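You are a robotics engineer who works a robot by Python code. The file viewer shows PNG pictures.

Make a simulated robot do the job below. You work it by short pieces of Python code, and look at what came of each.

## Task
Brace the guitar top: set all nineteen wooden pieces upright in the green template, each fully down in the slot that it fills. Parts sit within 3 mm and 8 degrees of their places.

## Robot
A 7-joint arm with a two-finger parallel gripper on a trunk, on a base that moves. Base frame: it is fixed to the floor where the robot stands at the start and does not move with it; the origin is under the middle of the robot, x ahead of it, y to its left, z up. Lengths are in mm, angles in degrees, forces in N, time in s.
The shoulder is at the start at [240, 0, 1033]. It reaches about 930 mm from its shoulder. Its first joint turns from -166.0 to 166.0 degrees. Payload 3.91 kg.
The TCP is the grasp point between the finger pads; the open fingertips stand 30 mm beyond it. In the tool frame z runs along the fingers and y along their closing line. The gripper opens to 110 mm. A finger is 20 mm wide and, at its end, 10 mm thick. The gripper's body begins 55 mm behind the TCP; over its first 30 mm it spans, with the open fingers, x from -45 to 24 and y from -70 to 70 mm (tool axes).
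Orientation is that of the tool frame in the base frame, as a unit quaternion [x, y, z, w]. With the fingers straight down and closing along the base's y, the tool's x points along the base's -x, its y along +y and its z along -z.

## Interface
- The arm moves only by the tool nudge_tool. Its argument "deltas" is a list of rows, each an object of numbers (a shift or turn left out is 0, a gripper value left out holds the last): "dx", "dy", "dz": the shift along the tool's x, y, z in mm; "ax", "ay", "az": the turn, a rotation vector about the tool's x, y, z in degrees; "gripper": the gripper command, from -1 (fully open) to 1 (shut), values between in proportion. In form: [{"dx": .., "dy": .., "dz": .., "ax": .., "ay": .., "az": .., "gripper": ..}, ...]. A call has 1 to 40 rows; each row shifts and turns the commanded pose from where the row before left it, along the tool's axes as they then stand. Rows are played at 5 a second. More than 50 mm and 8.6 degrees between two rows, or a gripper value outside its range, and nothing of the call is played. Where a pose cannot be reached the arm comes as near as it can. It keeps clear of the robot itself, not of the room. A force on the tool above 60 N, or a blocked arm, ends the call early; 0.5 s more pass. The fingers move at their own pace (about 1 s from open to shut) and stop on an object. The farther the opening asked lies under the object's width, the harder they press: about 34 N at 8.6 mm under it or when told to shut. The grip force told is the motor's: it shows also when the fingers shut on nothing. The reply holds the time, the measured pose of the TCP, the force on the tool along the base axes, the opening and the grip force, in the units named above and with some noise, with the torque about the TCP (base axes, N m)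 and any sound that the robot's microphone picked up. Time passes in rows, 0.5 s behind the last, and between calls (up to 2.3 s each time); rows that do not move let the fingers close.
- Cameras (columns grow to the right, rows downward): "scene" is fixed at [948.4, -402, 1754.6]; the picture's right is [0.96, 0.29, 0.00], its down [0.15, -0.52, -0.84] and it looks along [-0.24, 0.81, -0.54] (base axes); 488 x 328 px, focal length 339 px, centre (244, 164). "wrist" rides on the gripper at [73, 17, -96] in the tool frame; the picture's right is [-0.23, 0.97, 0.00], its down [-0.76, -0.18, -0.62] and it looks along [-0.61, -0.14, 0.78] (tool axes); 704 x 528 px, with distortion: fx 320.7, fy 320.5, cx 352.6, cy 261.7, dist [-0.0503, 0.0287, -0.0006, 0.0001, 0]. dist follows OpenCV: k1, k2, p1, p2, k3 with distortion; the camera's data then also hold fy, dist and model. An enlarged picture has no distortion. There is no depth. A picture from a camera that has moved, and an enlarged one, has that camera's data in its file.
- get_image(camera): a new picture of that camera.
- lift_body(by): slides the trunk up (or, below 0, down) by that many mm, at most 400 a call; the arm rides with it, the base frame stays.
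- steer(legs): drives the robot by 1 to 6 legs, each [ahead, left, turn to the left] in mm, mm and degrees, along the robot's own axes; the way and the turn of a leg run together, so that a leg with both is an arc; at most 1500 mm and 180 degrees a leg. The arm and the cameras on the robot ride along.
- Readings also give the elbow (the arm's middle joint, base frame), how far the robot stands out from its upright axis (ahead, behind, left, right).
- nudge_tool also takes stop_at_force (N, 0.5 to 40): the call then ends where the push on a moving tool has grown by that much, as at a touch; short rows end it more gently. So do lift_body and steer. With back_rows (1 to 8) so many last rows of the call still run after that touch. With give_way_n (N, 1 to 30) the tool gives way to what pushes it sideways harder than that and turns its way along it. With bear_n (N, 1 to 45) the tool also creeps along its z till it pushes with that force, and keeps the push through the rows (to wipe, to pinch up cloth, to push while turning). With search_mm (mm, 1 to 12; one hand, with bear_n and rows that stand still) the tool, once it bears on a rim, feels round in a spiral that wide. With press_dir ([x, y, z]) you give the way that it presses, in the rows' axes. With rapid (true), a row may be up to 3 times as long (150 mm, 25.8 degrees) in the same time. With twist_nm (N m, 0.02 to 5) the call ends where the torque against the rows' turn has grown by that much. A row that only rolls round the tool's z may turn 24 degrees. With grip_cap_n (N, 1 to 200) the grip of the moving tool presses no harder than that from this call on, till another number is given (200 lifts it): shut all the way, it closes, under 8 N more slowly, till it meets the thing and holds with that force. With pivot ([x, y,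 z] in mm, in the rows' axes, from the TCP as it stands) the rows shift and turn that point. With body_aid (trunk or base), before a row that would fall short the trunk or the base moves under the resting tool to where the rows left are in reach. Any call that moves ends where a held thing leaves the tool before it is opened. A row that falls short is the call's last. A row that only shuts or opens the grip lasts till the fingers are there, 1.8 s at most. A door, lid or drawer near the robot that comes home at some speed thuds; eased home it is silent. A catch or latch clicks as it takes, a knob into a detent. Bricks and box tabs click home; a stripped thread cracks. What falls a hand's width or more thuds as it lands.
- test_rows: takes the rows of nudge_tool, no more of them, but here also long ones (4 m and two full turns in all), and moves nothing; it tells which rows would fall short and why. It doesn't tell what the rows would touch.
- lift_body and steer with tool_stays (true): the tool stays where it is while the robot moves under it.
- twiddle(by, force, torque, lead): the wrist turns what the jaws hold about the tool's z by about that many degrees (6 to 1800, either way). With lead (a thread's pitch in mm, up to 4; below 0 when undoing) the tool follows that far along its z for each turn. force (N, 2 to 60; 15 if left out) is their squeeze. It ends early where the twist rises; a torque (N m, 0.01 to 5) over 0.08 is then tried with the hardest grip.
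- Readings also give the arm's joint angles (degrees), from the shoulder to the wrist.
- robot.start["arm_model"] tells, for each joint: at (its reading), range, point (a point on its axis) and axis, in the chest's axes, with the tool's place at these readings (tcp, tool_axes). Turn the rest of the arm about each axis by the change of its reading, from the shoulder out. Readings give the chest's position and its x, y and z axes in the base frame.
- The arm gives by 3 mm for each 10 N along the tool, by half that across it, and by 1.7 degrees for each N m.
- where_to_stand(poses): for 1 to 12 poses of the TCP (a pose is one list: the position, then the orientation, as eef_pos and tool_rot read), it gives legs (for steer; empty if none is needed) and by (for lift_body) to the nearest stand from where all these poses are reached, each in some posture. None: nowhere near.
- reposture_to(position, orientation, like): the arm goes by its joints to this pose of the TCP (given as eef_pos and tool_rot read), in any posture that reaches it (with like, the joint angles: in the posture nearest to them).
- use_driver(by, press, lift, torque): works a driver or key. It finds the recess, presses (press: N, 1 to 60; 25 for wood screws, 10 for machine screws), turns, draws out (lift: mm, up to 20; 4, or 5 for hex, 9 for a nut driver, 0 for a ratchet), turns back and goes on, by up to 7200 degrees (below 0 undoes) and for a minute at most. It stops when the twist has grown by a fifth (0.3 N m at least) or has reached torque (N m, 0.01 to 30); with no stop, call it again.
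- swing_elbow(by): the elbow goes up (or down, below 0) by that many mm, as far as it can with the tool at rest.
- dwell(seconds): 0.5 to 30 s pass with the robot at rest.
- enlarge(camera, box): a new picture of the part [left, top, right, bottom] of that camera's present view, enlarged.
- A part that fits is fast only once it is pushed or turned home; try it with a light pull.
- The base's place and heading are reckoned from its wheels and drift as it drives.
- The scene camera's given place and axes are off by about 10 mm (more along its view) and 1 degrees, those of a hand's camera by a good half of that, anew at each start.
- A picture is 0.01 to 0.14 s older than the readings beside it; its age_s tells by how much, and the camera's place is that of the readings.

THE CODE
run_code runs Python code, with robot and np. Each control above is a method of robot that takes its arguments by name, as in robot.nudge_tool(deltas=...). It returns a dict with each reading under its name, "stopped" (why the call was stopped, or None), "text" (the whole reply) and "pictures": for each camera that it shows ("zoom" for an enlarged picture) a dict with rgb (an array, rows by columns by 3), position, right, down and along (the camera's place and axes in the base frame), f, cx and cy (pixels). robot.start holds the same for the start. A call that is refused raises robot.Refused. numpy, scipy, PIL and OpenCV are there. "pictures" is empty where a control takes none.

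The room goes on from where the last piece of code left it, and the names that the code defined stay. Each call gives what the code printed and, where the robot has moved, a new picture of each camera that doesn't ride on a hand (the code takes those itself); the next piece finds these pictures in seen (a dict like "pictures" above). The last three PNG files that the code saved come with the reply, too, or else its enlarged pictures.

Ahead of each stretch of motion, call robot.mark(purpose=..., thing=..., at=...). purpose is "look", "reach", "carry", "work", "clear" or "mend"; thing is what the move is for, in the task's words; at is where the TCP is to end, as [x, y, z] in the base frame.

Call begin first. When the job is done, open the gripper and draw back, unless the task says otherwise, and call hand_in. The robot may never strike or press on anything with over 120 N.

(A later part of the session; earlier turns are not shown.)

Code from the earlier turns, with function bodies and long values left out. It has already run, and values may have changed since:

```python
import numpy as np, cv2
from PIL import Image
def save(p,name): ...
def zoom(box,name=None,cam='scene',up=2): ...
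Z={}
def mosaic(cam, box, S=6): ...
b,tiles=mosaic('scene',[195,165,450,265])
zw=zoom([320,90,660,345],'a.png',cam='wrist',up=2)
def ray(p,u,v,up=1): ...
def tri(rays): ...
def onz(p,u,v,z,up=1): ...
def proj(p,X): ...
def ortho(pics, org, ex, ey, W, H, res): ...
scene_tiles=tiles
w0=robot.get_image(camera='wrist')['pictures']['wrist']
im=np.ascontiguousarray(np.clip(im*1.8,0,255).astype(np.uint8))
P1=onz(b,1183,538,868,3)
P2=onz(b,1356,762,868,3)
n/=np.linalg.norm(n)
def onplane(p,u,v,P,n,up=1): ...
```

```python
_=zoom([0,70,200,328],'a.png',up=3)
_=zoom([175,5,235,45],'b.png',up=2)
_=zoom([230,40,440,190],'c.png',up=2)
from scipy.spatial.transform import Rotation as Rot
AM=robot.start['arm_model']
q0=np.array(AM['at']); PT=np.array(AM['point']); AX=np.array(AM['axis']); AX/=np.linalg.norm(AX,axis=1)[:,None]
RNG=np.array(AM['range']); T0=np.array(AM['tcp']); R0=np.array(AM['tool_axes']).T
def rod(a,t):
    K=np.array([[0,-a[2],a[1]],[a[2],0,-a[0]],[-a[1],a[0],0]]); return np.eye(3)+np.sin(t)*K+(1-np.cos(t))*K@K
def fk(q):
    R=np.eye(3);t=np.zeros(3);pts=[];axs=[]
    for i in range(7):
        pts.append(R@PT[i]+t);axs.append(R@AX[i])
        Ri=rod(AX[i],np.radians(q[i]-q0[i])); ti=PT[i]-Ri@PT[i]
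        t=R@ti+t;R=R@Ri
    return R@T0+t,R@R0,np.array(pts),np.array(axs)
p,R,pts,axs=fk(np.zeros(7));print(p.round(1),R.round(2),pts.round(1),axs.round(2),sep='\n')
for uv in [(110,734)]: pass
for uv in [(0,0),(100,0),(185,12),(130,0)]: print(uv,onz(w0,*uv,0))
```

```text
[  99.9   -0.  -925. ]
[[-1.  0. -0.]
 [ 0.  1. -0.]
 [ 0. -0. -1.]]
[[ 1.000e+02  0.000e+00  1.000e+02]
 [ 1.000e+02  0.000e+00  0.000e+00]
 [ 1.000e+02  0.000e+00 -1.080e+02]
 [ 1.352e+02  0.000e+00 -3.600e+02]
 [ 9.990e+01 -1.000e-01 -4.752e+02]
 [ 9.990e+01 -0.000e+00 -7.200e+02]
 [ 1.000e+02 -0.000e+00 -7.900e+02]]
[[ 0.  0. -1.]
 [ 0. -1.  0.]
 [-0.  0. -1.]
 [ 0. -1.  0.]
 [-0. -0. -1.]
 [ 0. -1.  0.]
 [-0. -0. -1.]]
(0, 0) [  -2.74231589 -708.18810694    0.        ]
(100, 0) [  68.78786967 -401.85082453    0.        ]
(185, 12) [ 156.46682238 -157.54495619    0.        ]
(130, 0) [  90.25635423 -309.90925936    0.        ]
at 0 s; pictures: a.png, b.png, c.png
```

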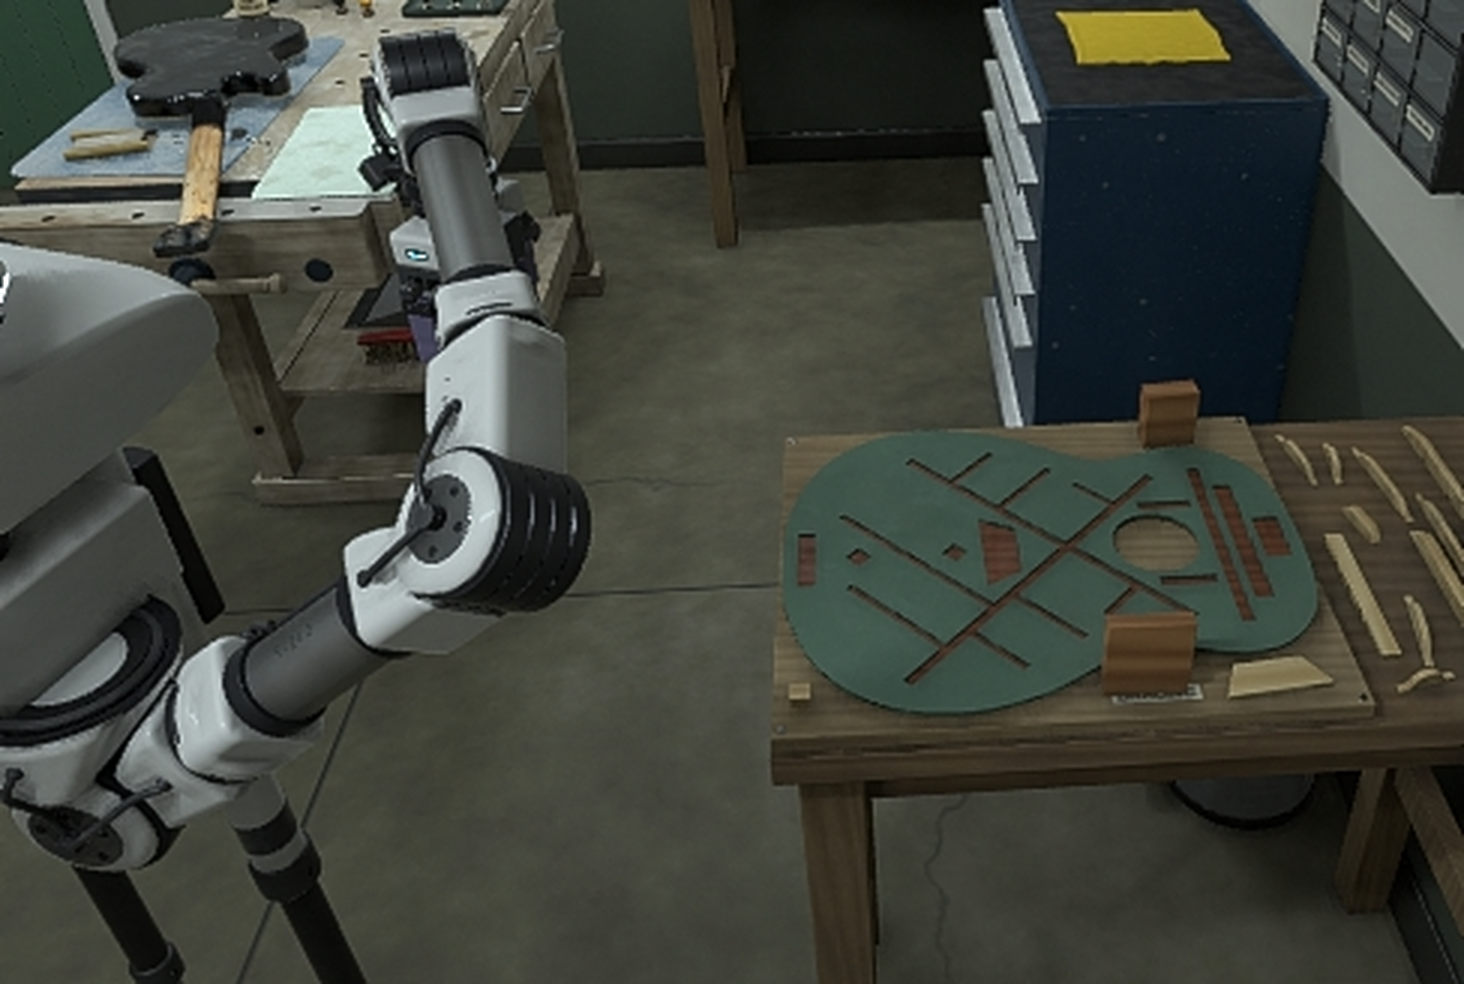

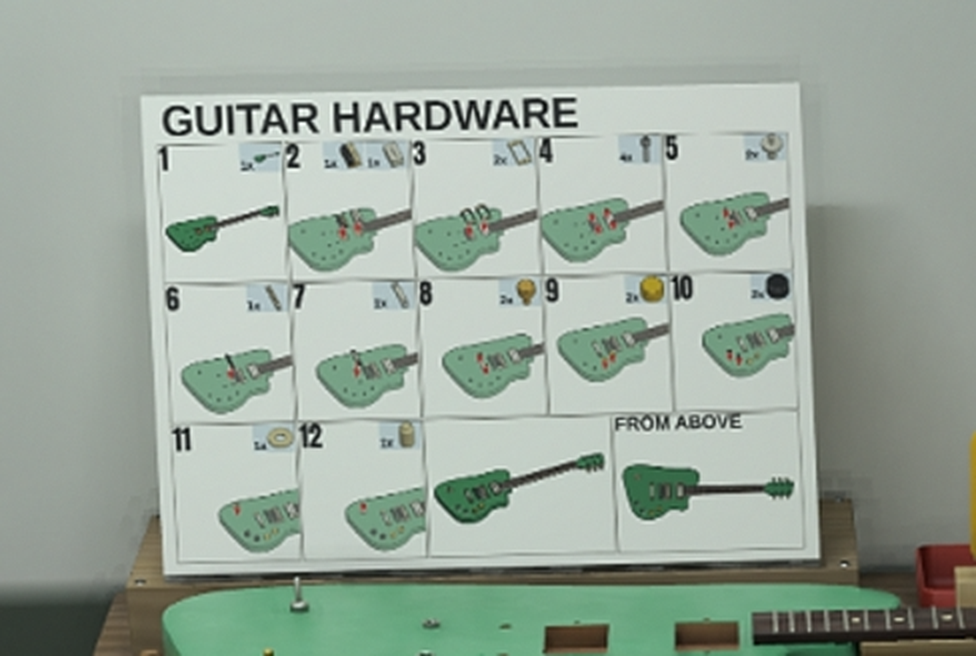

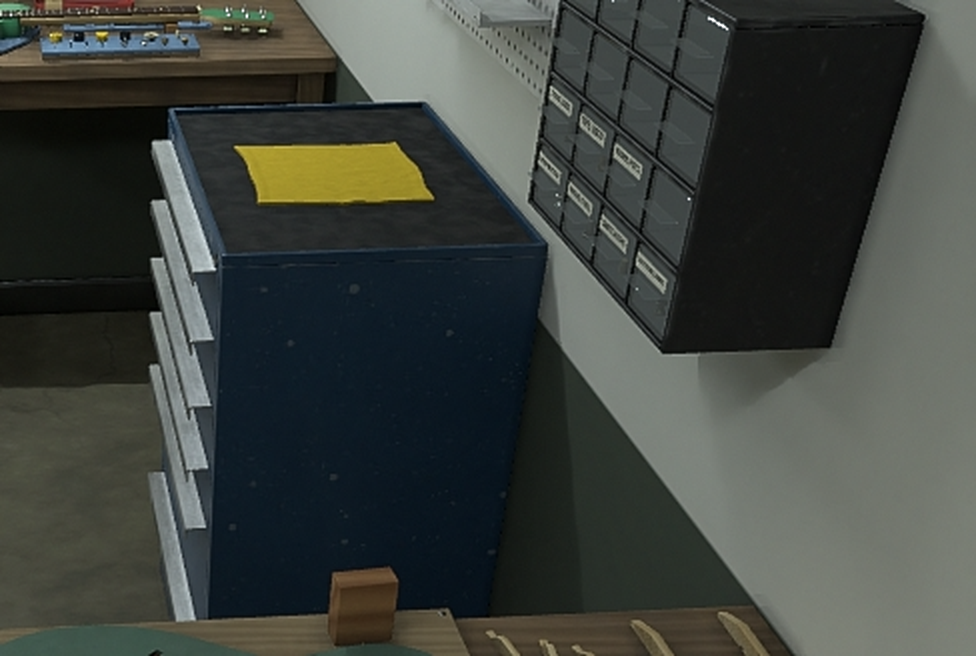

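```python
s1=onz(Z['tl'],315,975,884,3); s2=onz(Z['tl'],348,149,884,3); s3=onz(Z['tr'],883,158,884,3); s4=onz(Z['tr'],1221,908,884,3)
print(s1,s2,s3,s4)
for a,c in [(s1,s4),(s2,s3),(s1,s2),(s4,s3)]: print(np.linalg.norm(c-a),np.degrees(np.arctan2(c[1]-a[1],c[0]-a[0])))
TH=np.radians(20.7); EU=np.array([np.cos(TH),np.sin(TH),0]); EV=np.array([-np.sin(TH),np.cos(TH),0]); ORG=np.array([s1[0],s1[1],0])
def B(u,v,z): return ORG+EU*u+EV*v+np.array([0,0,z])
def toB(X): d=np.asarray(X,float)-ORG; return np.array([d@EU,d@EV,d[2]])
def plan(pics,u0,u1,v0,v1,z,res,name=None,grid=50,gain=1.3):
    im=ortho(pics,B(u0,v1,z),EU,-EV,u1-u0,v1-v0,res)
    im=np.ascontiguousarray(np.clip(im*gain,0,255).astype(np.uint8))
    if grid:
        for u in np.arange(np.ceil(u0/grid)*grid,u1,grid):
            x=int(round((u-u0)/res)); cv2.putText(im,str(int(u)),(x+2,14),0,0.45,(255,255,255),1)
            for v in np.arange(np.ceil(v0/grid)*grid,v1,grid):
                y=int(round((v1-v)/res)); cv2.drawMarker(im,(x,y),(0,255,255),cv2.MARKER_CROSS,7,1)
        for v in np.arange(np.ceil(v0/grid)*grid,v1,grid):
            cv2.putText(im,str(int(v)),(2,int(round((v1-v)/res))-2),0,0.45,(255,255,255),1)
    if name: Image.fromarray(im).save(name)
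    return im
_=plan(scene_tiles,-30,540,-30,470,893,0.45,'a.png')
_=plan(scene_tiles,480,900,-30,470,866,0.45,'b.png')
print(toB([0,0,0]),toB([920,-550,0]),toB([1680,-250,0]),toB([1550,140,0]),toB([1690,-250,0]),toB([390,-715,0]))
```

```text
[606.66399841 292.47990561 884.        ] [460.93663483 684.35470844 884.        ] [940.13480802 869.07571418 884.        ] [1085.47123874  473.75208779  884.        ]
511.97263347555605 20.736222080761873
513.5686313912754 21.080621603644712
418.09368039769396 110.39877087555612
421.1928865442639 110.18540238464172
[-670.88450498  -59.15811978    0.        ] [  -4.68716069 -898.84919301    0.        ] [ 812.29275587 -886.85686503    0.        ] [ 828.54022094 -476.08196332    0.        ] [ 821.64719618 -890.39161347    0.        ] [-558.79584625 -865.8557909     0.        ]
at 0 s; pictures: a.png, b.png
```

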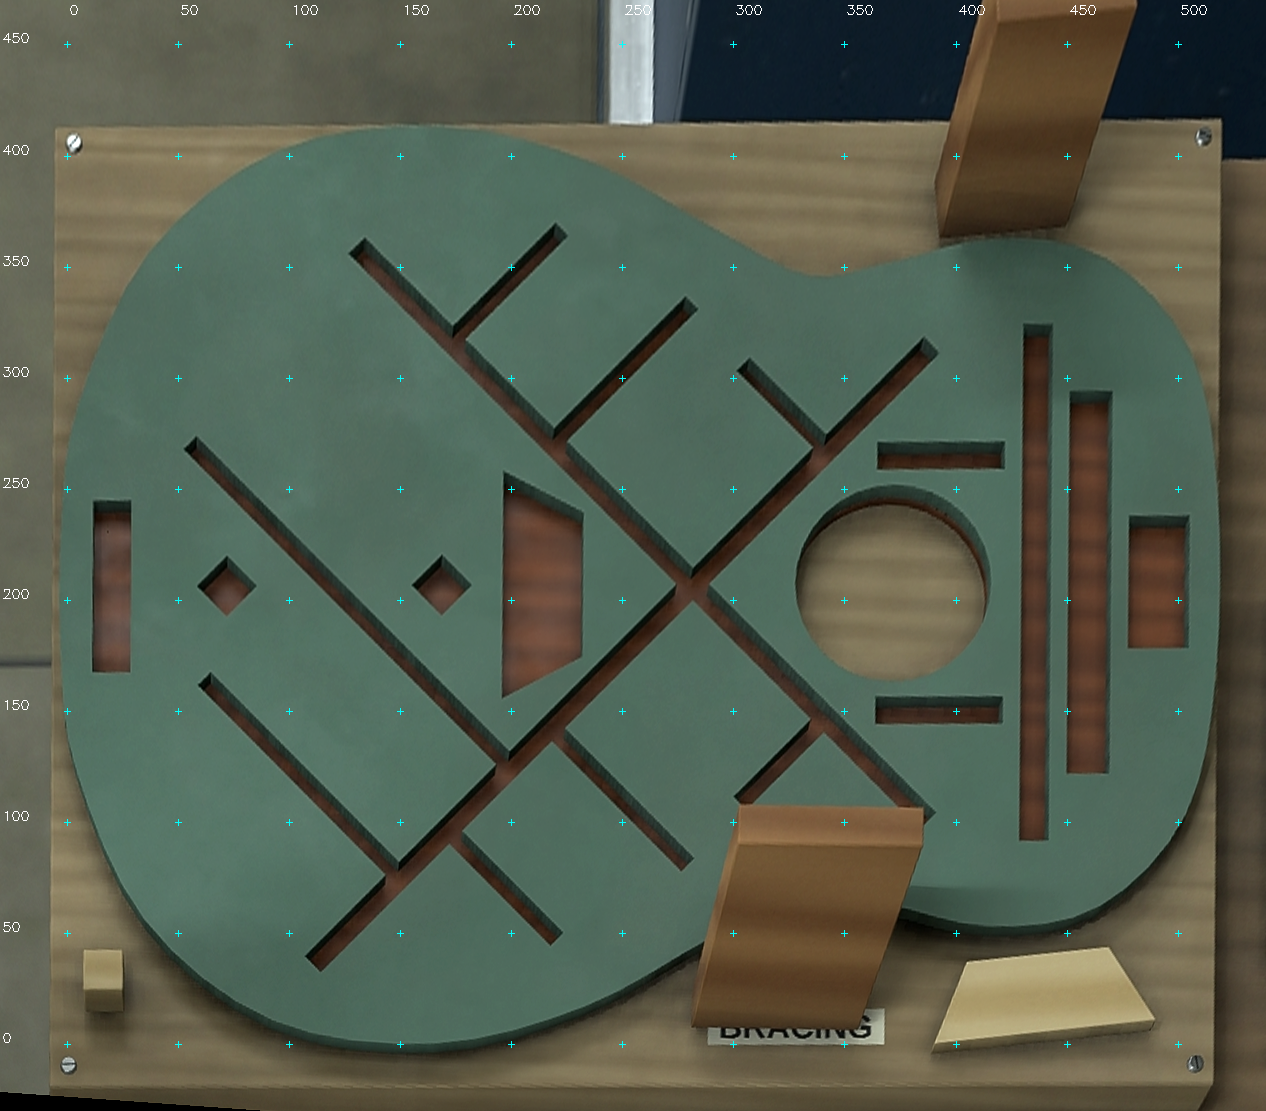

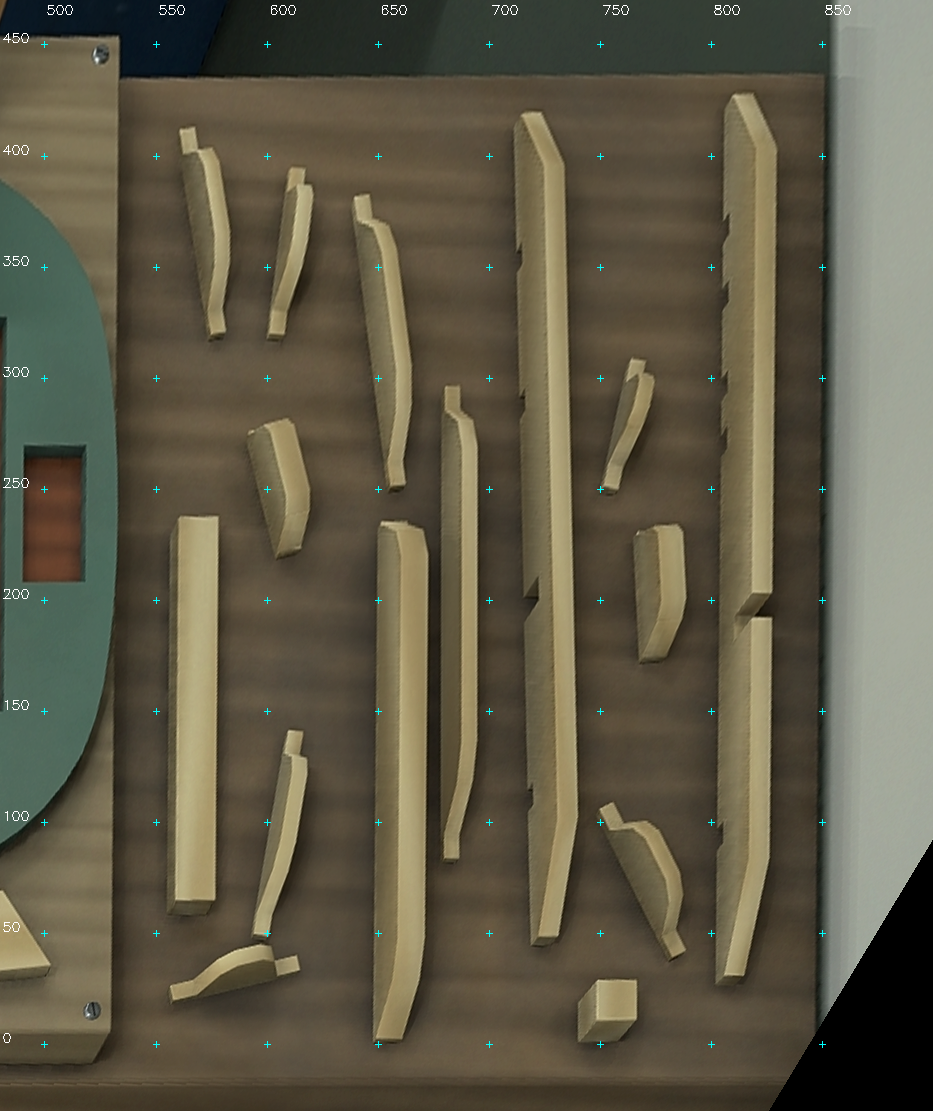

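```python
def Rdown(yaw):  # tool z down; yaw = direction (deg, base frame) of the tool's +x axis
    c,s=np.cos(np.radians(yaw)),np.sin(np.radians(yaw))
    x=np.array([c,s,0]);z=np.array([0,0,-1.]);return np.stack([x,np.cross(z,x),z],1)
def ik(p,R,q,iters=150,pull=0.02):
    q=np.array(q,float); mid=RNG.mean(1); half=(RNG[:,1]-RNG[:,0])/2
    for it in range(iters):
        t,Rr,pts,axs=fk(q)
        e=np.r_[(p-t)/300,Rot.from_matrix(R@Rr.T).as_rotvec()]
        J=np.vstack([np.cross(axs,t-pts).T/300,axs.T])
        Jp=J.T@np.linalg.inv(J@J.T+1e-4*np.eye(6))
        g=-((q-mid)/half)**9*pull*8*(it<iters-15)
        dq=Jp@e+(np.eye(7)-Jp@J)@g
        n=np.abs(dq).max(); dq*=min(1,0.2/max(n,1e-9))
        q=np.clip(q+np.degrees(dq),RNG[:,0],RNG[:,1])
    t,Rr,pts,axs=fk(q)
    return q,np.linalg.norm(p-t),np.degrees(np.linalg.norm(Rot.from_matrix(R@Rr.T).as_rotvec())),pts
targets=[(573,365),(650,315),(762,277),(773,200),(750,12),(585,28),(440,28),(320,25),(420,385),(15,32),(20,205),(200,340),(200,70),(282,206),(490,206)]
S=np.array([380,-270]); hd=45
for trunk in [1033,1100,1150]:
  print('trunk',trunk)
  for (u,v) in targets:
    out=[]
    for z in [900,1050]:
        d=np.array([u,v])-S; c,s=np.cos(np.radians(hd)),np.sin(np.radians(hd))
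        p=np.array([100+c*d[0]+s*d[1],-s*d[0]+c*d[1],z-trunk])
        az=np.degrees(np.arctan2(p[1],p[0]-100))
        q,e,er,pts=ik(p,Rdown(az+180),[-az+30,110,-50,80,-40,90,0],iters=80)
        out.append(f"{q.round().astype(int)} e{e:.0f}/{er:.0f}")
    print((u,v),int(np.linalg.norm(d)),*out)
```

```text
trunk 1033
(573, 365) 663 [   0   98  -91   57  -83   93 -152] e0/0 [  -7  110  -91   41  -76  105 -159] e0/0
(650, 315) 644 [  12   98  -91   64  -82   93 -148] e0/0 [   7  111  -89   50  -75  104 -154] e0/0
(762, 277) 667 [  18   98  -91   55  -83   93 -153] e0/0 [  10  110  -91   38  -77  105 -160] e0/0
(773, 200) 612 [  32   99  -91   74  -81   92 -143] e0/0 [  28  111  -86   63  -73  103 -148] e0/0
(750, 12) 465 [  64  101  -87  110  -79   90 -126] e0/0 [  62  111  -74  100  -66  101 -129] e0/0
(585, 28) 361 [  56  101  -83  130  -77   89 -116] e0/0 [  56  111  -65  119  -59  100 -119] e0/0
(440, 28) 303 [  38  101  -80  140  -75   88 -111] e0/0 [  39  110  -59  128  -54  100 -115] e0/0
(320, 25) 301 [  16  101  -79  141  -75   88 -111] e0/0 [  16  110  -58  129  -54  100 -115] e0/0
(420, 385) 656 [ -12   98  -91   59  -82   93 -150] e0/0 [ -18  110  -90   45  -75  104 -157] e0/0
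(15, 32) 473 [ -40  101  -87  108  -79   90 -126] e0/0 [ -42  111  -74   99  -66  101 -130] e0/0
(20, 205) 596 [ -42   99  -90   79  -81   91 -141] e0/0 [ -46  111  -84   68  -72  103 -145] e0/0
(200, 340) 636 [ -28   98  -91   67  -82   92 -147] e0/0 [ -33  111  -88   54  -74  104 -152] e0/0
(200, 70) 384 [  -9  101  -84  126  -77   89 -118] e0/0 [  -9  111  -67  115  -61  100 -121] e0/0
(282, 206) 485 [  -3  100  -87  106  -79   90 -128] e0/0 [  -4  111  -75   96  -67  101 -131] e0/0
(490, 206) 488 [  21  100  -87  105  -79   90 -128] e0/0 [  20  111  -76   95  -67  101 -131] e0/0
trunk 1100
(573, 365) 663 [   1   92  -92   58  -87   89 -151] e0/0 [  -2  105  -90   50  -78   99 -155] e0/0
(650, 315) 644 [  12   92  -93   65  -87   88 -147] e0/0 [  10  105  -89   59  -77   98 -151] e0/0
(762, 277) 667 [  18   92  -92   57  -87   89 -152] e0/0 [  15  105  -91   49  -79   99 -155] e0/0
(773, 200) 612 [  33   93  -93   75  -86   88 -142] e0/0 [  31  106  -88   69  -76   98 -145] e0/0
(750, 12) 465 [  63   95  -93  111  -86   86 -125] e0/0 [  63  106  -79  106  -71   96 -127] e0/0
(585, 28) 361 [  55   96  -92  131  -87   85 -115] e0/0 [  56  106  -72  125  -66   95 -118] e0/0
(440, 28) 303 [  37   96  -91  142  -87   84 -109] e0/0 [  39  106  -67  135  -62   94 -113] e0/0
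(320, 25) 301 [  15   96  -91  142  -87   84 -109] e0/0 [  16  106  -67  135  -62   94 -113] e0/0
(420, 385) 656 [ -11   92  -93   61  -87   89 -150] e0/0 [ -14  105  -90   54  -78   99 -153] e0/0
(15, 32) 473 [ -41   95  -93  109  -86   86 -125] e0/0 [ -41  106  -80  104  -71   96 -128] e0/0
(20, 205) 596 [ -42   93  -93   80  -86   88 -140] e0/0 [ -44  106  -87   75  -75   97 -143] e0/0
(200, 340) 636 [ -27   92  -93   68  -87   88 -146] e0/0 [ -30  105  -89   62  -77   98 -149] e0/0
(200, 70) 384 [  -9   96  -92  127  -87   85 -117] e0/0 [  -9  106  -74  121  -68   95 -120] e0/0
(282, 206) 485 [  -3   95  -93  107  -86   86 -127] e0/0 [  -3  106  -80  102  -72   96 -129] e0/0
(490, 206) 488 [  21   95  -93  106  -86   86 -127] e0/0 [  21  106  -80  101  -72   96 -130] e0/0
trunk 1150
(573, 365) 663 [   1   87  -93   57  -91   86 -151] e0/0 [   0  101  -91   55  -81   95 -153] e0/0
(650, 315) 644 [  12   88  -94   65  -91   86 -148] e0/0 [  11  101  -90   62  -80   95 -149] e0/0
(762, 277) 667 [  18   87  -93   56  -91   86 -152] e0/0 [  17  100  -91   53  -81   95 -153] e0/0
(773, 200) 612 [  32   88  -94   75  -91   85 -142] e0/0 [  32  102  -90   73  -79   94 -144] e0/0
(750, 12) 465 [  63   90  -97  111  -92   84 -124] e0/0 [  64  103  -84  109  -76   92 -126] e0/0
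(585, 28) 361 [  55   91  -98  131  -95   83 -114] e0/0 [  56  103  -78  128  -72   91 -117] e0/0
(440, 28) 303 [  36   92 -100  141  -96   83 -109] e0/0 [  39  103  -74  138  -70   91 -112] e0/0
(320, 25) 301 [  14   92 -100  141  -96   83 -109] e0/0 [  16  103  -74  139  -70   91 -112] e0/0
(420, 385) 656 [ -11   87  -93   60  -90   86 -150] e0/0 [ -12  101  -91   58  -80   95 -151] e0/0
(15, 32) 473 [ -41   90  -97  109  -92   84 -125] e0/0 [ -40  103  -84  107  -76   92 -127] e0/0
(20, 205) 596 [ -42   88  -95   80  -91   85 -140] e0/0 [ -43  102  -89   78  -78   94 -141] e0/0
(200, 340) 636 [ -28   88  -94   68  -91   85 -146] e0/0 [ -28  101  -90   65  -80   95 -148] e0/0
(200, 70) 384 [ -10   91  -98  126  -94   83 -116] e0/0 [  -9  103  -79  124  -73   91 -119] e0/0
(282, 206) 485 [  -4   90  -96  106  -92   84 -127] e0/0 [  -3  103  -84  104  -76   92 -128] e0/0
(490, 206) 488 [  21   90  -96  106  -92   84 -127] e0/0 [  21  103  -85  104  -76   92 -129] e0/0
at 0 s; pictures: none, as the robot has not moved
```

```python
for i in range(4):
    r=robot.get_image(camera='wrist'); w=r['pictures']['wrist']
    print([ (k,v) for k,v in r.items() if k!='pictures'], w['position'],w['along'],w['right'])
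print([m for m in dir(robot) if not m.startswith('_')])
ps=[list(B(u,v,z))+list(Rot.from_matrix(Rdown(20.7-90)).as_quat()) for u,v,z in [(573,365,900),(762,277,900),(750,12,900),(320,25,960),(420,385,1000),(15,32,920),(200,340,1000),(20,205,1000)]]
print(robot.where_to_stand(poses=ps))
```

```text
[('stopped', None), ('text', 'taken'), ('taken', '')] [ 263.7  367.7 1304.7] [ 0.6073 -0.1407 -0.7819] [0.2274 0.9738 0.0014]
[('stopped', None), ('text', 'taken'), ('taken', '')] [ 263.7  367.7 1304.7] [ 0.6073 -0.1407 -0.7819] [0.2274 0.9738 0.0014]
[('stopped', None), ('text', 'taken'), ('taken', '')] [ 263.7  367.7 1304.7] [ 0.6073 -0.1407 -0.7819] [0.2274 0.9738 0.0014]
[('stopped', None), ('text', 'taken'), ('taken', '')] [ 263.7  367.7 1304.7] [ 0.6073 -0.1407 -0.7819] [0.2274 0.9738 0.0014]
['Refused', 'start']
{'stopped': None, 'text': 'legs: [[975.0, 75.0, 0.0], [0.0, 0.0, 60.0]]\nby: 0.0', 'legs': [[975.0, 75.0, 0.0], [0.0, 0.0, 60.0]], 'by': 0.0, 'pictures': {}}
at 0 s; pictures: scene
```

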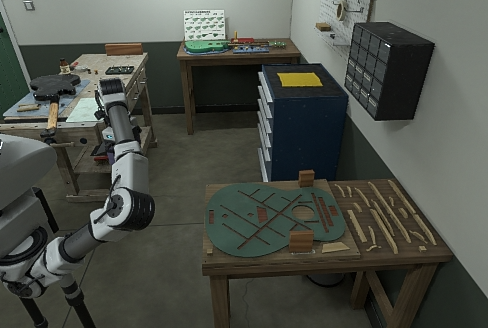

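```python
LOG=[]
def show(r,keys=('stopped','eef_pos','tool_rot','contact_force','torque','opening','grasp_force','joint angles')):
    print({k:r.get(k) for k in keys})
def arc(x,y,h,X,Y,H):
    th=np.radians(H-h); c,s=np.cos(np.radians(h)),np.sin(np.radians(h))
    d=np.array([c*(X-x)+s*(Y-y),-s*(X-x)+c*(Y-y)])
    V=np.array([[np.sin(th)/th,-(1-np.cos(th))/th],[(1-np.cos(th))/th,np.sin(th)/th]])
    a=np.linalg.solve(V,d); return [float(a[0]),float(a[1]),float(H-h)]
STAND=B(195,-450,0); leg=arc(0,0,0,STAND[0],STAND[1],65.7); print(STAND,leg)
robot.mark(purpose='reach',thing='bench with the template and the wooden pieces',at=[float(x) for x in B(184,36,1210)])
r=robot.steer(legs=[[x*0.45 for x in leg]]); print(r['text']); print(toB(r['robot x, y, heading'][:2]+[0]))
w=robot.get_image(camera='wrist')['pictures']['wrist']; save(w,'a.png')
```

```text
[948.13926412 -59.54231372   0.        ] [807.7601843632348, -596.4772597775858, 65.7]
t: 2.8
eef_pos: [535.8, 314.9, 1210.4]
tool_rot: [-0.259, 0.966, 0.0, 0.0]
contact_force: [1.0, -0.3, 0.1]
torque: [0.01, 0.0, 0.02]
opening: 110.0
grasp_force: 0.0
joint angles: [-12.8, 121.9, -54.0, 97.6, -49.3, 115.2, -49.5]
elbow: [825.5, 183.5, 1240.8]
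trunk travel left (down, up): [-548.0, 134.0]
robot x, y, heading: [421.5, -159.9, 29.9]
stands out: [596.0, 340.0, 421.0, 340.0]
chest position: [541.2, -87.3, 1033.5]
chest axes: [[0.8667, 0.4988, 0.0005], [-0.4988, 0.8667, -0.0003], [-0.0006, 0.0, 1.0]]
[-333.1154735  -357.72526696    0.        ]
at 3 s; pictures: scene, a.png
```

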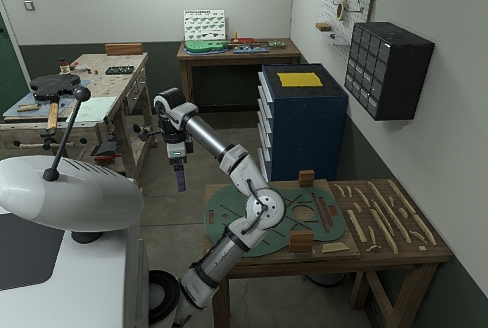

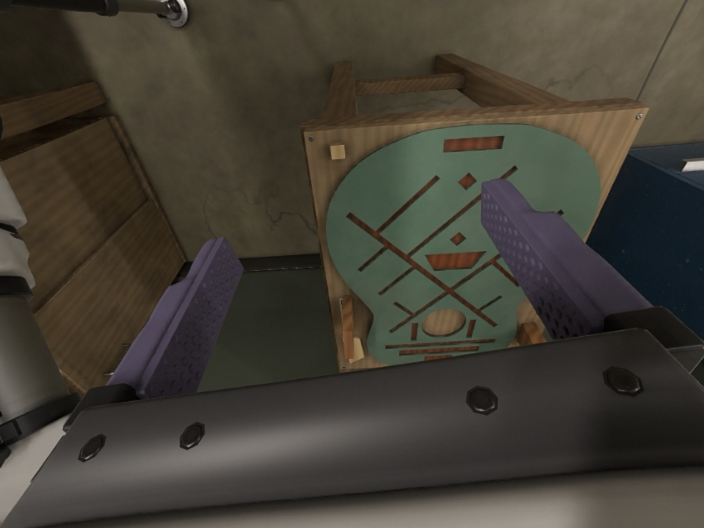

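```python
x,y,h=r['robot x, y, heading']
leg=arc(x,y,h,STAND[0],STAND[1],65.7); print(leg)
r=robot.steer(legs=[leg]); print(r['text']); print(toB(r['robot x, y, heading'][:2]+[0]), toB(r['eef_pos']))
w=robot.get_image(camera='wrist')['pictures']['wrist']; save(w,'a.png')
```

```text
[435.14392842427543, -328.0346477409304, 35.800000000000004]
t: 6.2
eef_pos: [772.1, 392.8, 1210.6]
tool_rot: [-0.54, 0.841, 0.0, -0.001]
contact_force: [0.7, -0.2, 0.9]
torque: [-0.01, -0.01, -0.02]
opening: 110.0
grasp_force: 0.0
joint angles: [-12.8, 121.9, -54.0, 97.6, -49.3, 115.2, -49.5]
elbow: [1084.3, 453.4, 1240.5]
trunk travel left (down, up): [-548.0, 134.0]
robot x, y, heading: [952.1, -60.3, 65.3]
stands out: [597.0, 340.0, 421.0, 340.0]
chest position: [1009.2, 68.6, 1033.5]
chest axes: [[0.4166, 0.9091, -0.0001], [-0.9091, 0.4166, 0.0002], [0.0002, 0.0, 1.0]]
[ 198.4372237 -452.1087936    0.       ] [ 190.21674986   35.36636865 1210.6       ]
at 6 s; pictures: scene, a.png
```

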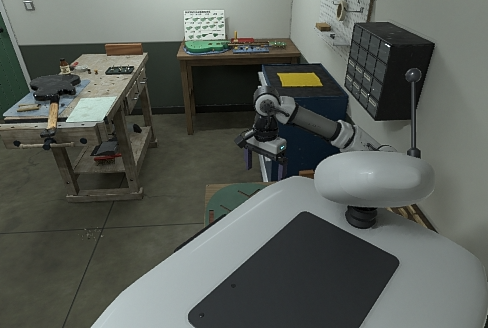

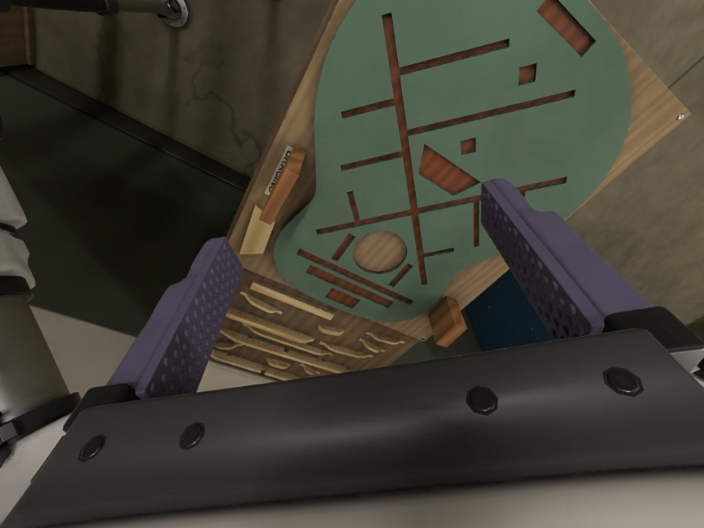

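```python
_=zoom([225,80,315,190],'c.png',up=2)
def snap(pts=None,S=4,box=None,margin=8):
    base=robot.get_image(camera='wrist')['pictures']['wrist']
    H,W=base['rgb'].shape[:2]
    if box is None:
        uv,zc=proj(base,np.asarray(pts,float))
        box=[uv[:,0].min()-margin,uv[:,1].min()-margin,uv[:,0].max()+margin,uv[:,1].max()+margin]
    x0,y0,x1,y1=max(box[0],0),max(box[1],0),min(box[2],W),min(box[3],400)
    tw,th=W/S,H/S
    def starts(a,b,t,lim):
        if b-a<=t: return [min(max((a+b-t)/2,0),lim-t)]
        n=int(np.ceil((b-a-t)/(t*0.88)))+1
        return list(np.linspace(a,b-t,n))
    tl=[]
    if x1>x0 and y1>y0:
      for yy in starts(y0,y1,th,H):
        for xx in starts(x0,x1,tw,W):
            tl.append(robot.enlarge(camera='wrist',box=[float(xx),float(yy),float(xx+tw),float(yy+th)])['pictures']['zoom'])
    return {'base':base,'tiles':tl}
VIEWS=[]
v=snap(box=[200,0,704,390],S=4); v['r']=r; VIEWS.append(v); print(len(v['tiles']))
_=plan(v['tiles'],-30,540,-30,470,893,0.45,'a.png')
Rt=Rot.from_quat(r['tool_rot']).as_matrix(); bb=v['base']
print(Rt.T@(bb['position']-r['eef_pos']), Rt.T@bb['right'],Rt.T@bb['down'],Rt.T@bb['along'])
Rt=Rot.from_quat(robot.start['tool_rot']).as_matrix(); bb=w0
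print(Rt.T@(bb['position']-robot.start['eef_pos']), Rt.T@bb['right'],Rt.T@bb['down'],Rt.T@bb['along'])
```

```text
16
[ 71.83226467  17.3381961  -93.96048482] [-0.22713356  0.97385455 -0.00122953] [-0.76101855 -0.17822059 -0.62377541] [-0.60779341 -0.14086235  0.78152581]
[ 72.1  16.6 -94.8] [-0.2274  0.9738 -0.0014] [-0.7612 -0.1787 -0.6234] [-0.6073 -0.1407  0.7819]
at 6 s; pictures: c.png, a.png
```

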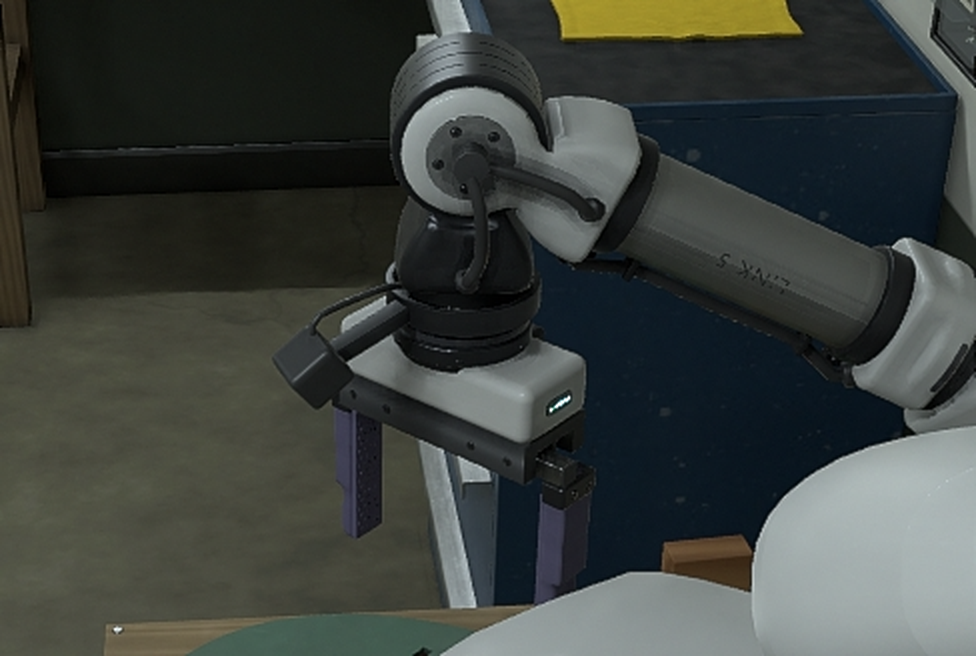

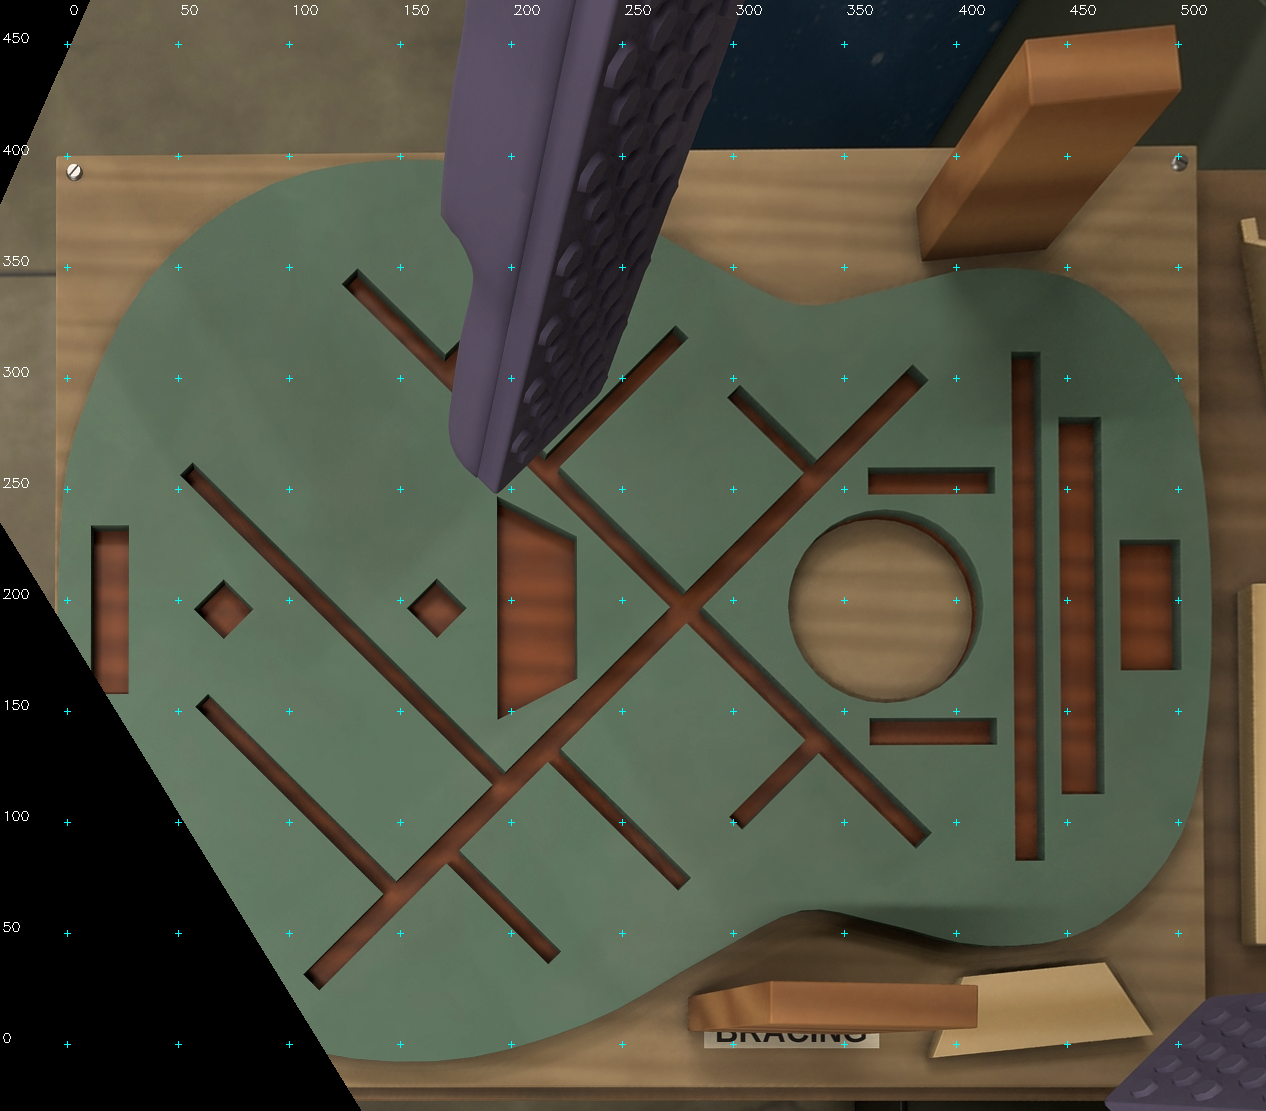

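```python
from scipy.spatial.transform import Slerp
from scipy.interpolate import PchipInterpolator
YAW0=20.7
def RB(yaw): return Rdown(yaw+YAW0)
def yawB(R): return (np.degrees(np.arctan2(R[1,0],R[0,0]))-YAW0)
CAMP=np.array([72.0,17.0,-94.4]); 
_r=np.array([-0.2274,0.9738,-0.0014]);_d=np.array([-0.7612,-0.1787,-0.6234]);_a=np.array([-0.6073,-0.1407,0.7819])
CAMR=Rot.from_matrix(np.stack([_r,_d,_a],1)).as_matrix()
def camR(p): return Rot.from_matrix(np.stack([p['right'],p['down'],p['along']],1)).as_matrix()
def toolpose(p):
    R=camR(p)@CAMR.T; return np.array(p['position'])-R@CAMP,R
ST={'p':np.array(r['eef_pos']),'R':Rot.from_quat(r['tool_rot']).as_matrix(),'g':-1.0,'r':r}
def gval(op): return float(np.clip(1-2*op/110,-1,1))
def rows_from(poses,grips=None,p=None,R=None):
    p=ST['p'].copy() if p is None else p; R=ST['R'].copy() if R is None else R; rows=[]
    for i,(pn,Rn) in enumerate(poses):
        d=R.T@(pn-p); a=np.degrees(Rot.from_matrix(R.T@Rn).as_rotvec())
        row=dict(dx=float(d[0]),dy=float(d[1]),dz=float(d[2]),ax=float(a[0]),ay=float(a[1]),az=float(a[2]))
        if grips is not None and grips[i] is not None: row['gripper']=float(grips[i])
        rows.append(row); p,R=pn,Rn
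    return rows
def path(wps,vmax=42,wmax=8.0,ramp=2.5,p0=None,R0_=None,blend=True):
    # wps: list of (pos,R); smooth path through them, eased at both ends
    P=[ST['p'] if p0 is None else p0]+[np.asarray(w[0],float) for w in wps]; Rs=[ST['R'] if R0_ is None else R0_]+[w[1] for w in wps]
    seg=[max(np.linalg.norm(P[i+1]-P[i])/vmax,np.degrees(Rot.from_matrix(Rs[i].T@Rs[i+1]).magnitude())/wmax,1e-3) for i in range(len(wps))]
    s=np.r_[0,np.cumsum(seg)]
    fp=PchipInterpolator(s,np.array(P)) if len(P)>2 else (lambda t: P[0]+np.outer(np.asarray(t)/s[-1],P[1]-P[0]))
    sl=Slerp(s,Rot.from_matrix(np.array(Rs)))
    ss=np.linspace(0,s[-1],600); pp=fp(ss); rr=sl(ss)
    c=np.r_[0,np.cumsum(np.maximum(np.linalg.norm(np.diff(pp,axis=0),axis=1)/vmax,np.degrees((rr[:-1].inv()*rr[1:]).magnitude())/wmax)+1e-9)]
    L=c[-1]; n=1
    while True:
        k=np.arange(n)+0.5; wv=np.minimum(1,np.minimum(k,n-k)/ramp) if ramp>0 else np.ones(n)
        if wv.sum()>=L: break
        n+=1
    t=np.interp(np.cumsum(wv)/wv.sum()*L,c,ss); t[-1]=s[-1]
    return list(zip(fp(t),sl(t).as_matrix()))
def run(poses,grips=None,quiet=False,**kw):
    rows=rows_from(poses,grips)
    for i in range(0,len(rows),40):
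        r=robot.nudge_tool(deltas=rows[i:i+40],**kw)
        if r['stopped']: break
    ST['r']=r
    pm=np.array(r['eef_pos']); Rm=Rot.from_quat(r['tool_rot']).as_matrix()
    ST['p'],ST['R']=np.array(poses[-1][0]),np.array(poses[-1][1])
    err=pm-ST['p']; er=np.degrees(Rot.from_matrix(Rm@ST['R'].T).as_rotvec())
    if r['stopped']: ST['p'],ST['R']=pm,Rm
    LOG.append(r)
    if not quiet: print(f"n={len(rows)} t={r['t']} stop={r['stopped']} B={toB(pm).round(1)} yaw={yawB(Rm):.1f} err={np.array([err@EU,err@EV,err[2]]).round(1)} rerr={er.round(2)} F={r['contact_force']} op={r['opening']} gf={r['grasp_force']} q={r['joint angles']} elb={toB(r['elbow']).round()} chestz={r['chest position'][2]}")
    return r
def test(poses):
    return robot.test_rows(deltas=rows_from(poses)[:40])['text']
ps=path([(B(380,150,1110),RB(160))]); print(test(ps))
robot.mark(purpose='reach',thing='sound-hole brace',at=[float(x) for x in B(595,235,900)])
r=run(ps)
v=snap(box=[0,0,704,390],S=4); v['r']=r; VIEWS.append(v); save(v['base'],'b.png')
print(toB(toolpose(v['base'])[0]), r['text'])
_=plan(v['tiles'],200,860,-30,470,893,0.5,'a.png')
```

```text
every row is in reach
n=11 t=8.6 stop=None B=[ 380.3  150.9 1109.3] yaw=-199.8 err=[ 0.3  0.9 -0.7] rerr=[-0.23  0.11  0.22] F=[-1.1, 0.4, -0.2] op=110.0 gf=0.0 q=[13.7, 115.3, -67.0, 100.2, -59.6, 105.8, -19.5] elb=[ 628.  -86. 1202.] chestz=1033.5
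[ 379.4099212   151.93177995 1108.50879382] t: 8.6
eef_pos: [909.1, 568.1, 1109.3]
tool_rot: [-0.008, 1.0, -0.002, -0.001]
contact_force: [-1.1, 0.4, -0.2]
torque: [-0.02, 0.01, 0.01]
opening: 110.0
grasp_force: 0.0
joint angles: [13.7, 115.3, -67.0, 100.2, -59.6, 105.8, -19.5]
elbow: [1224.3, 433.8, 1202.1]
joints allow a turn about the tool's z of: [190.0, -150.0]
trunk travel left (down, up): [-548.0, 134.0]
robot x, y, heading: [952.5, -60.1, 65.3]
stands out: [636.0, 340.0, 397.0, 340.0]
chest position: [1009.4, 68.9, 1033.5]
chest axes: [[0.4164, 0.9092, 0.0], [-0.9092, 0.4164, 0.0], [0.0, 0.0, 1.0]]
at 9 s; pictures: scene, b.png, a.png
```

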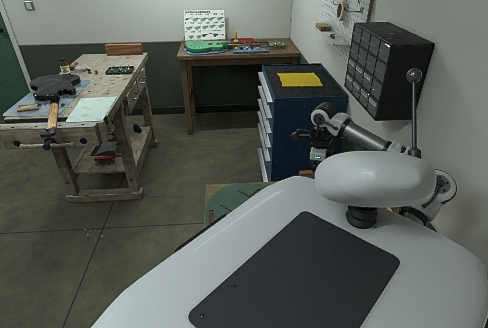

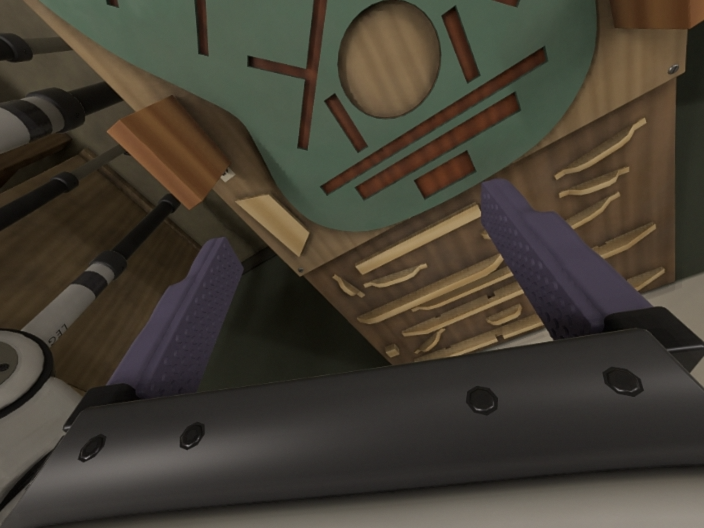

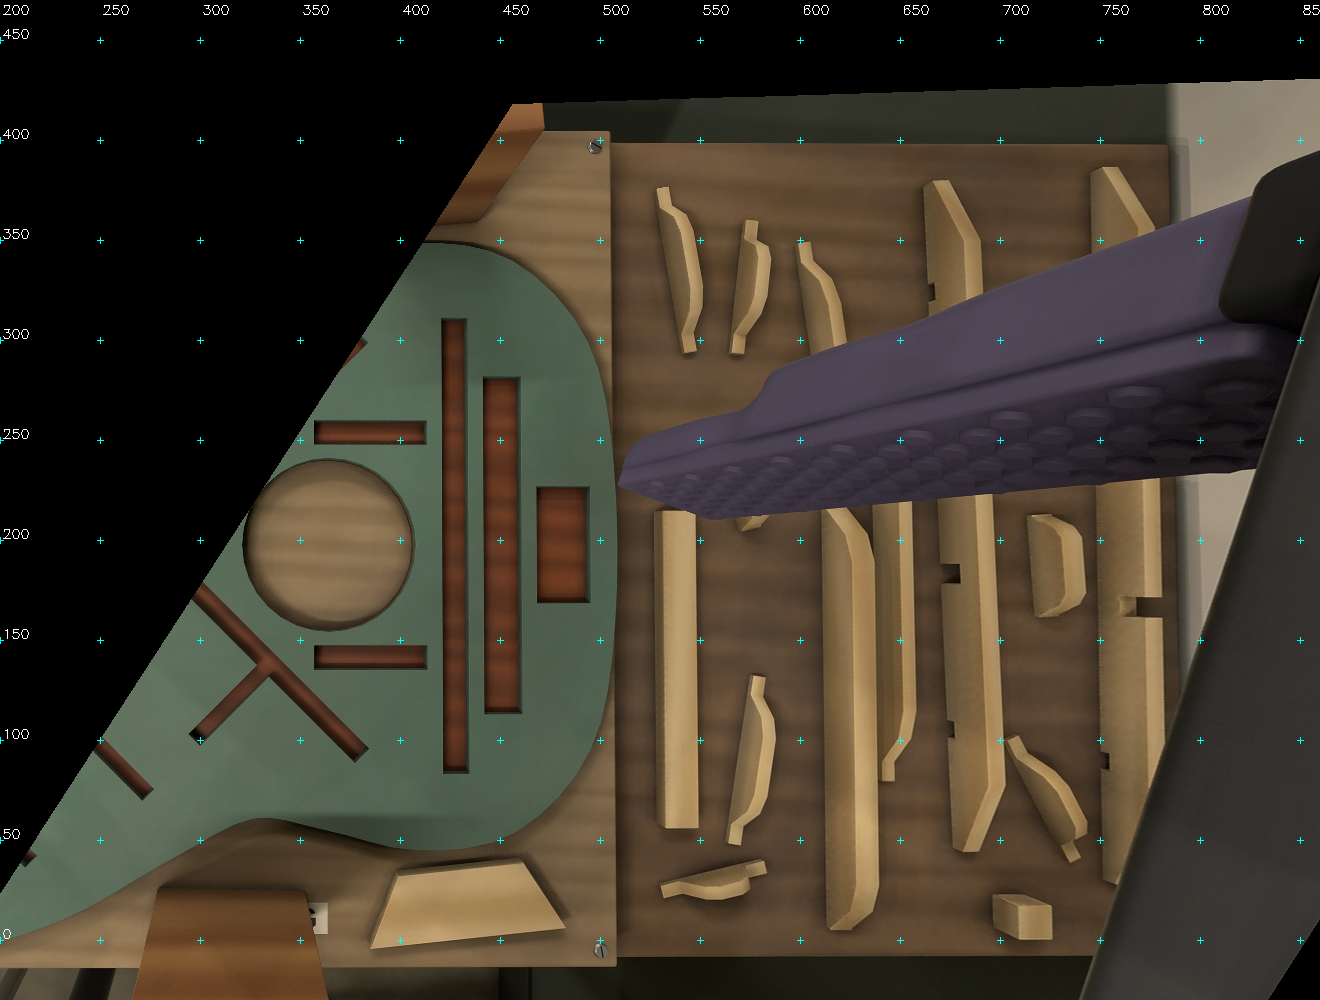

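```python
ps=path([(B(592,232,1035),RB(100))]); print(test(ps))
r=run(ps)
v=snap(box=[0,0,704,390],S=4); v['r']=r; VIEWS.append(v); save(v['base'],'b.png')
print(toB(toolpose(v['base'])[0]), yawB(toolpose(v['base'])[1]))
_=plan(v['tiles'],340,880,-30,400,866,0.42,'a.png')
```

```text
every row is in reach
n=10 t=11.2 stop=None B=[ 591.7  233.4 1033.2] yaw=100.1 err=[-0.3  1.4 -1.8] rerr=[ 0.2  -0.11  0.07] F=[0.1, 0.4, 0.0] op=110.0 gf=0.0 q=[21.1, 111.9, -84.3, 80.1, -69.4, 98.8, 6.3] elb=[ 659. -117. 1171.] chestz=1033.5
[ 592.20074173  233.94830385 1034.89402569] 100.08251999079927
at 11 s; pictures: scene, b.png, a.png
```

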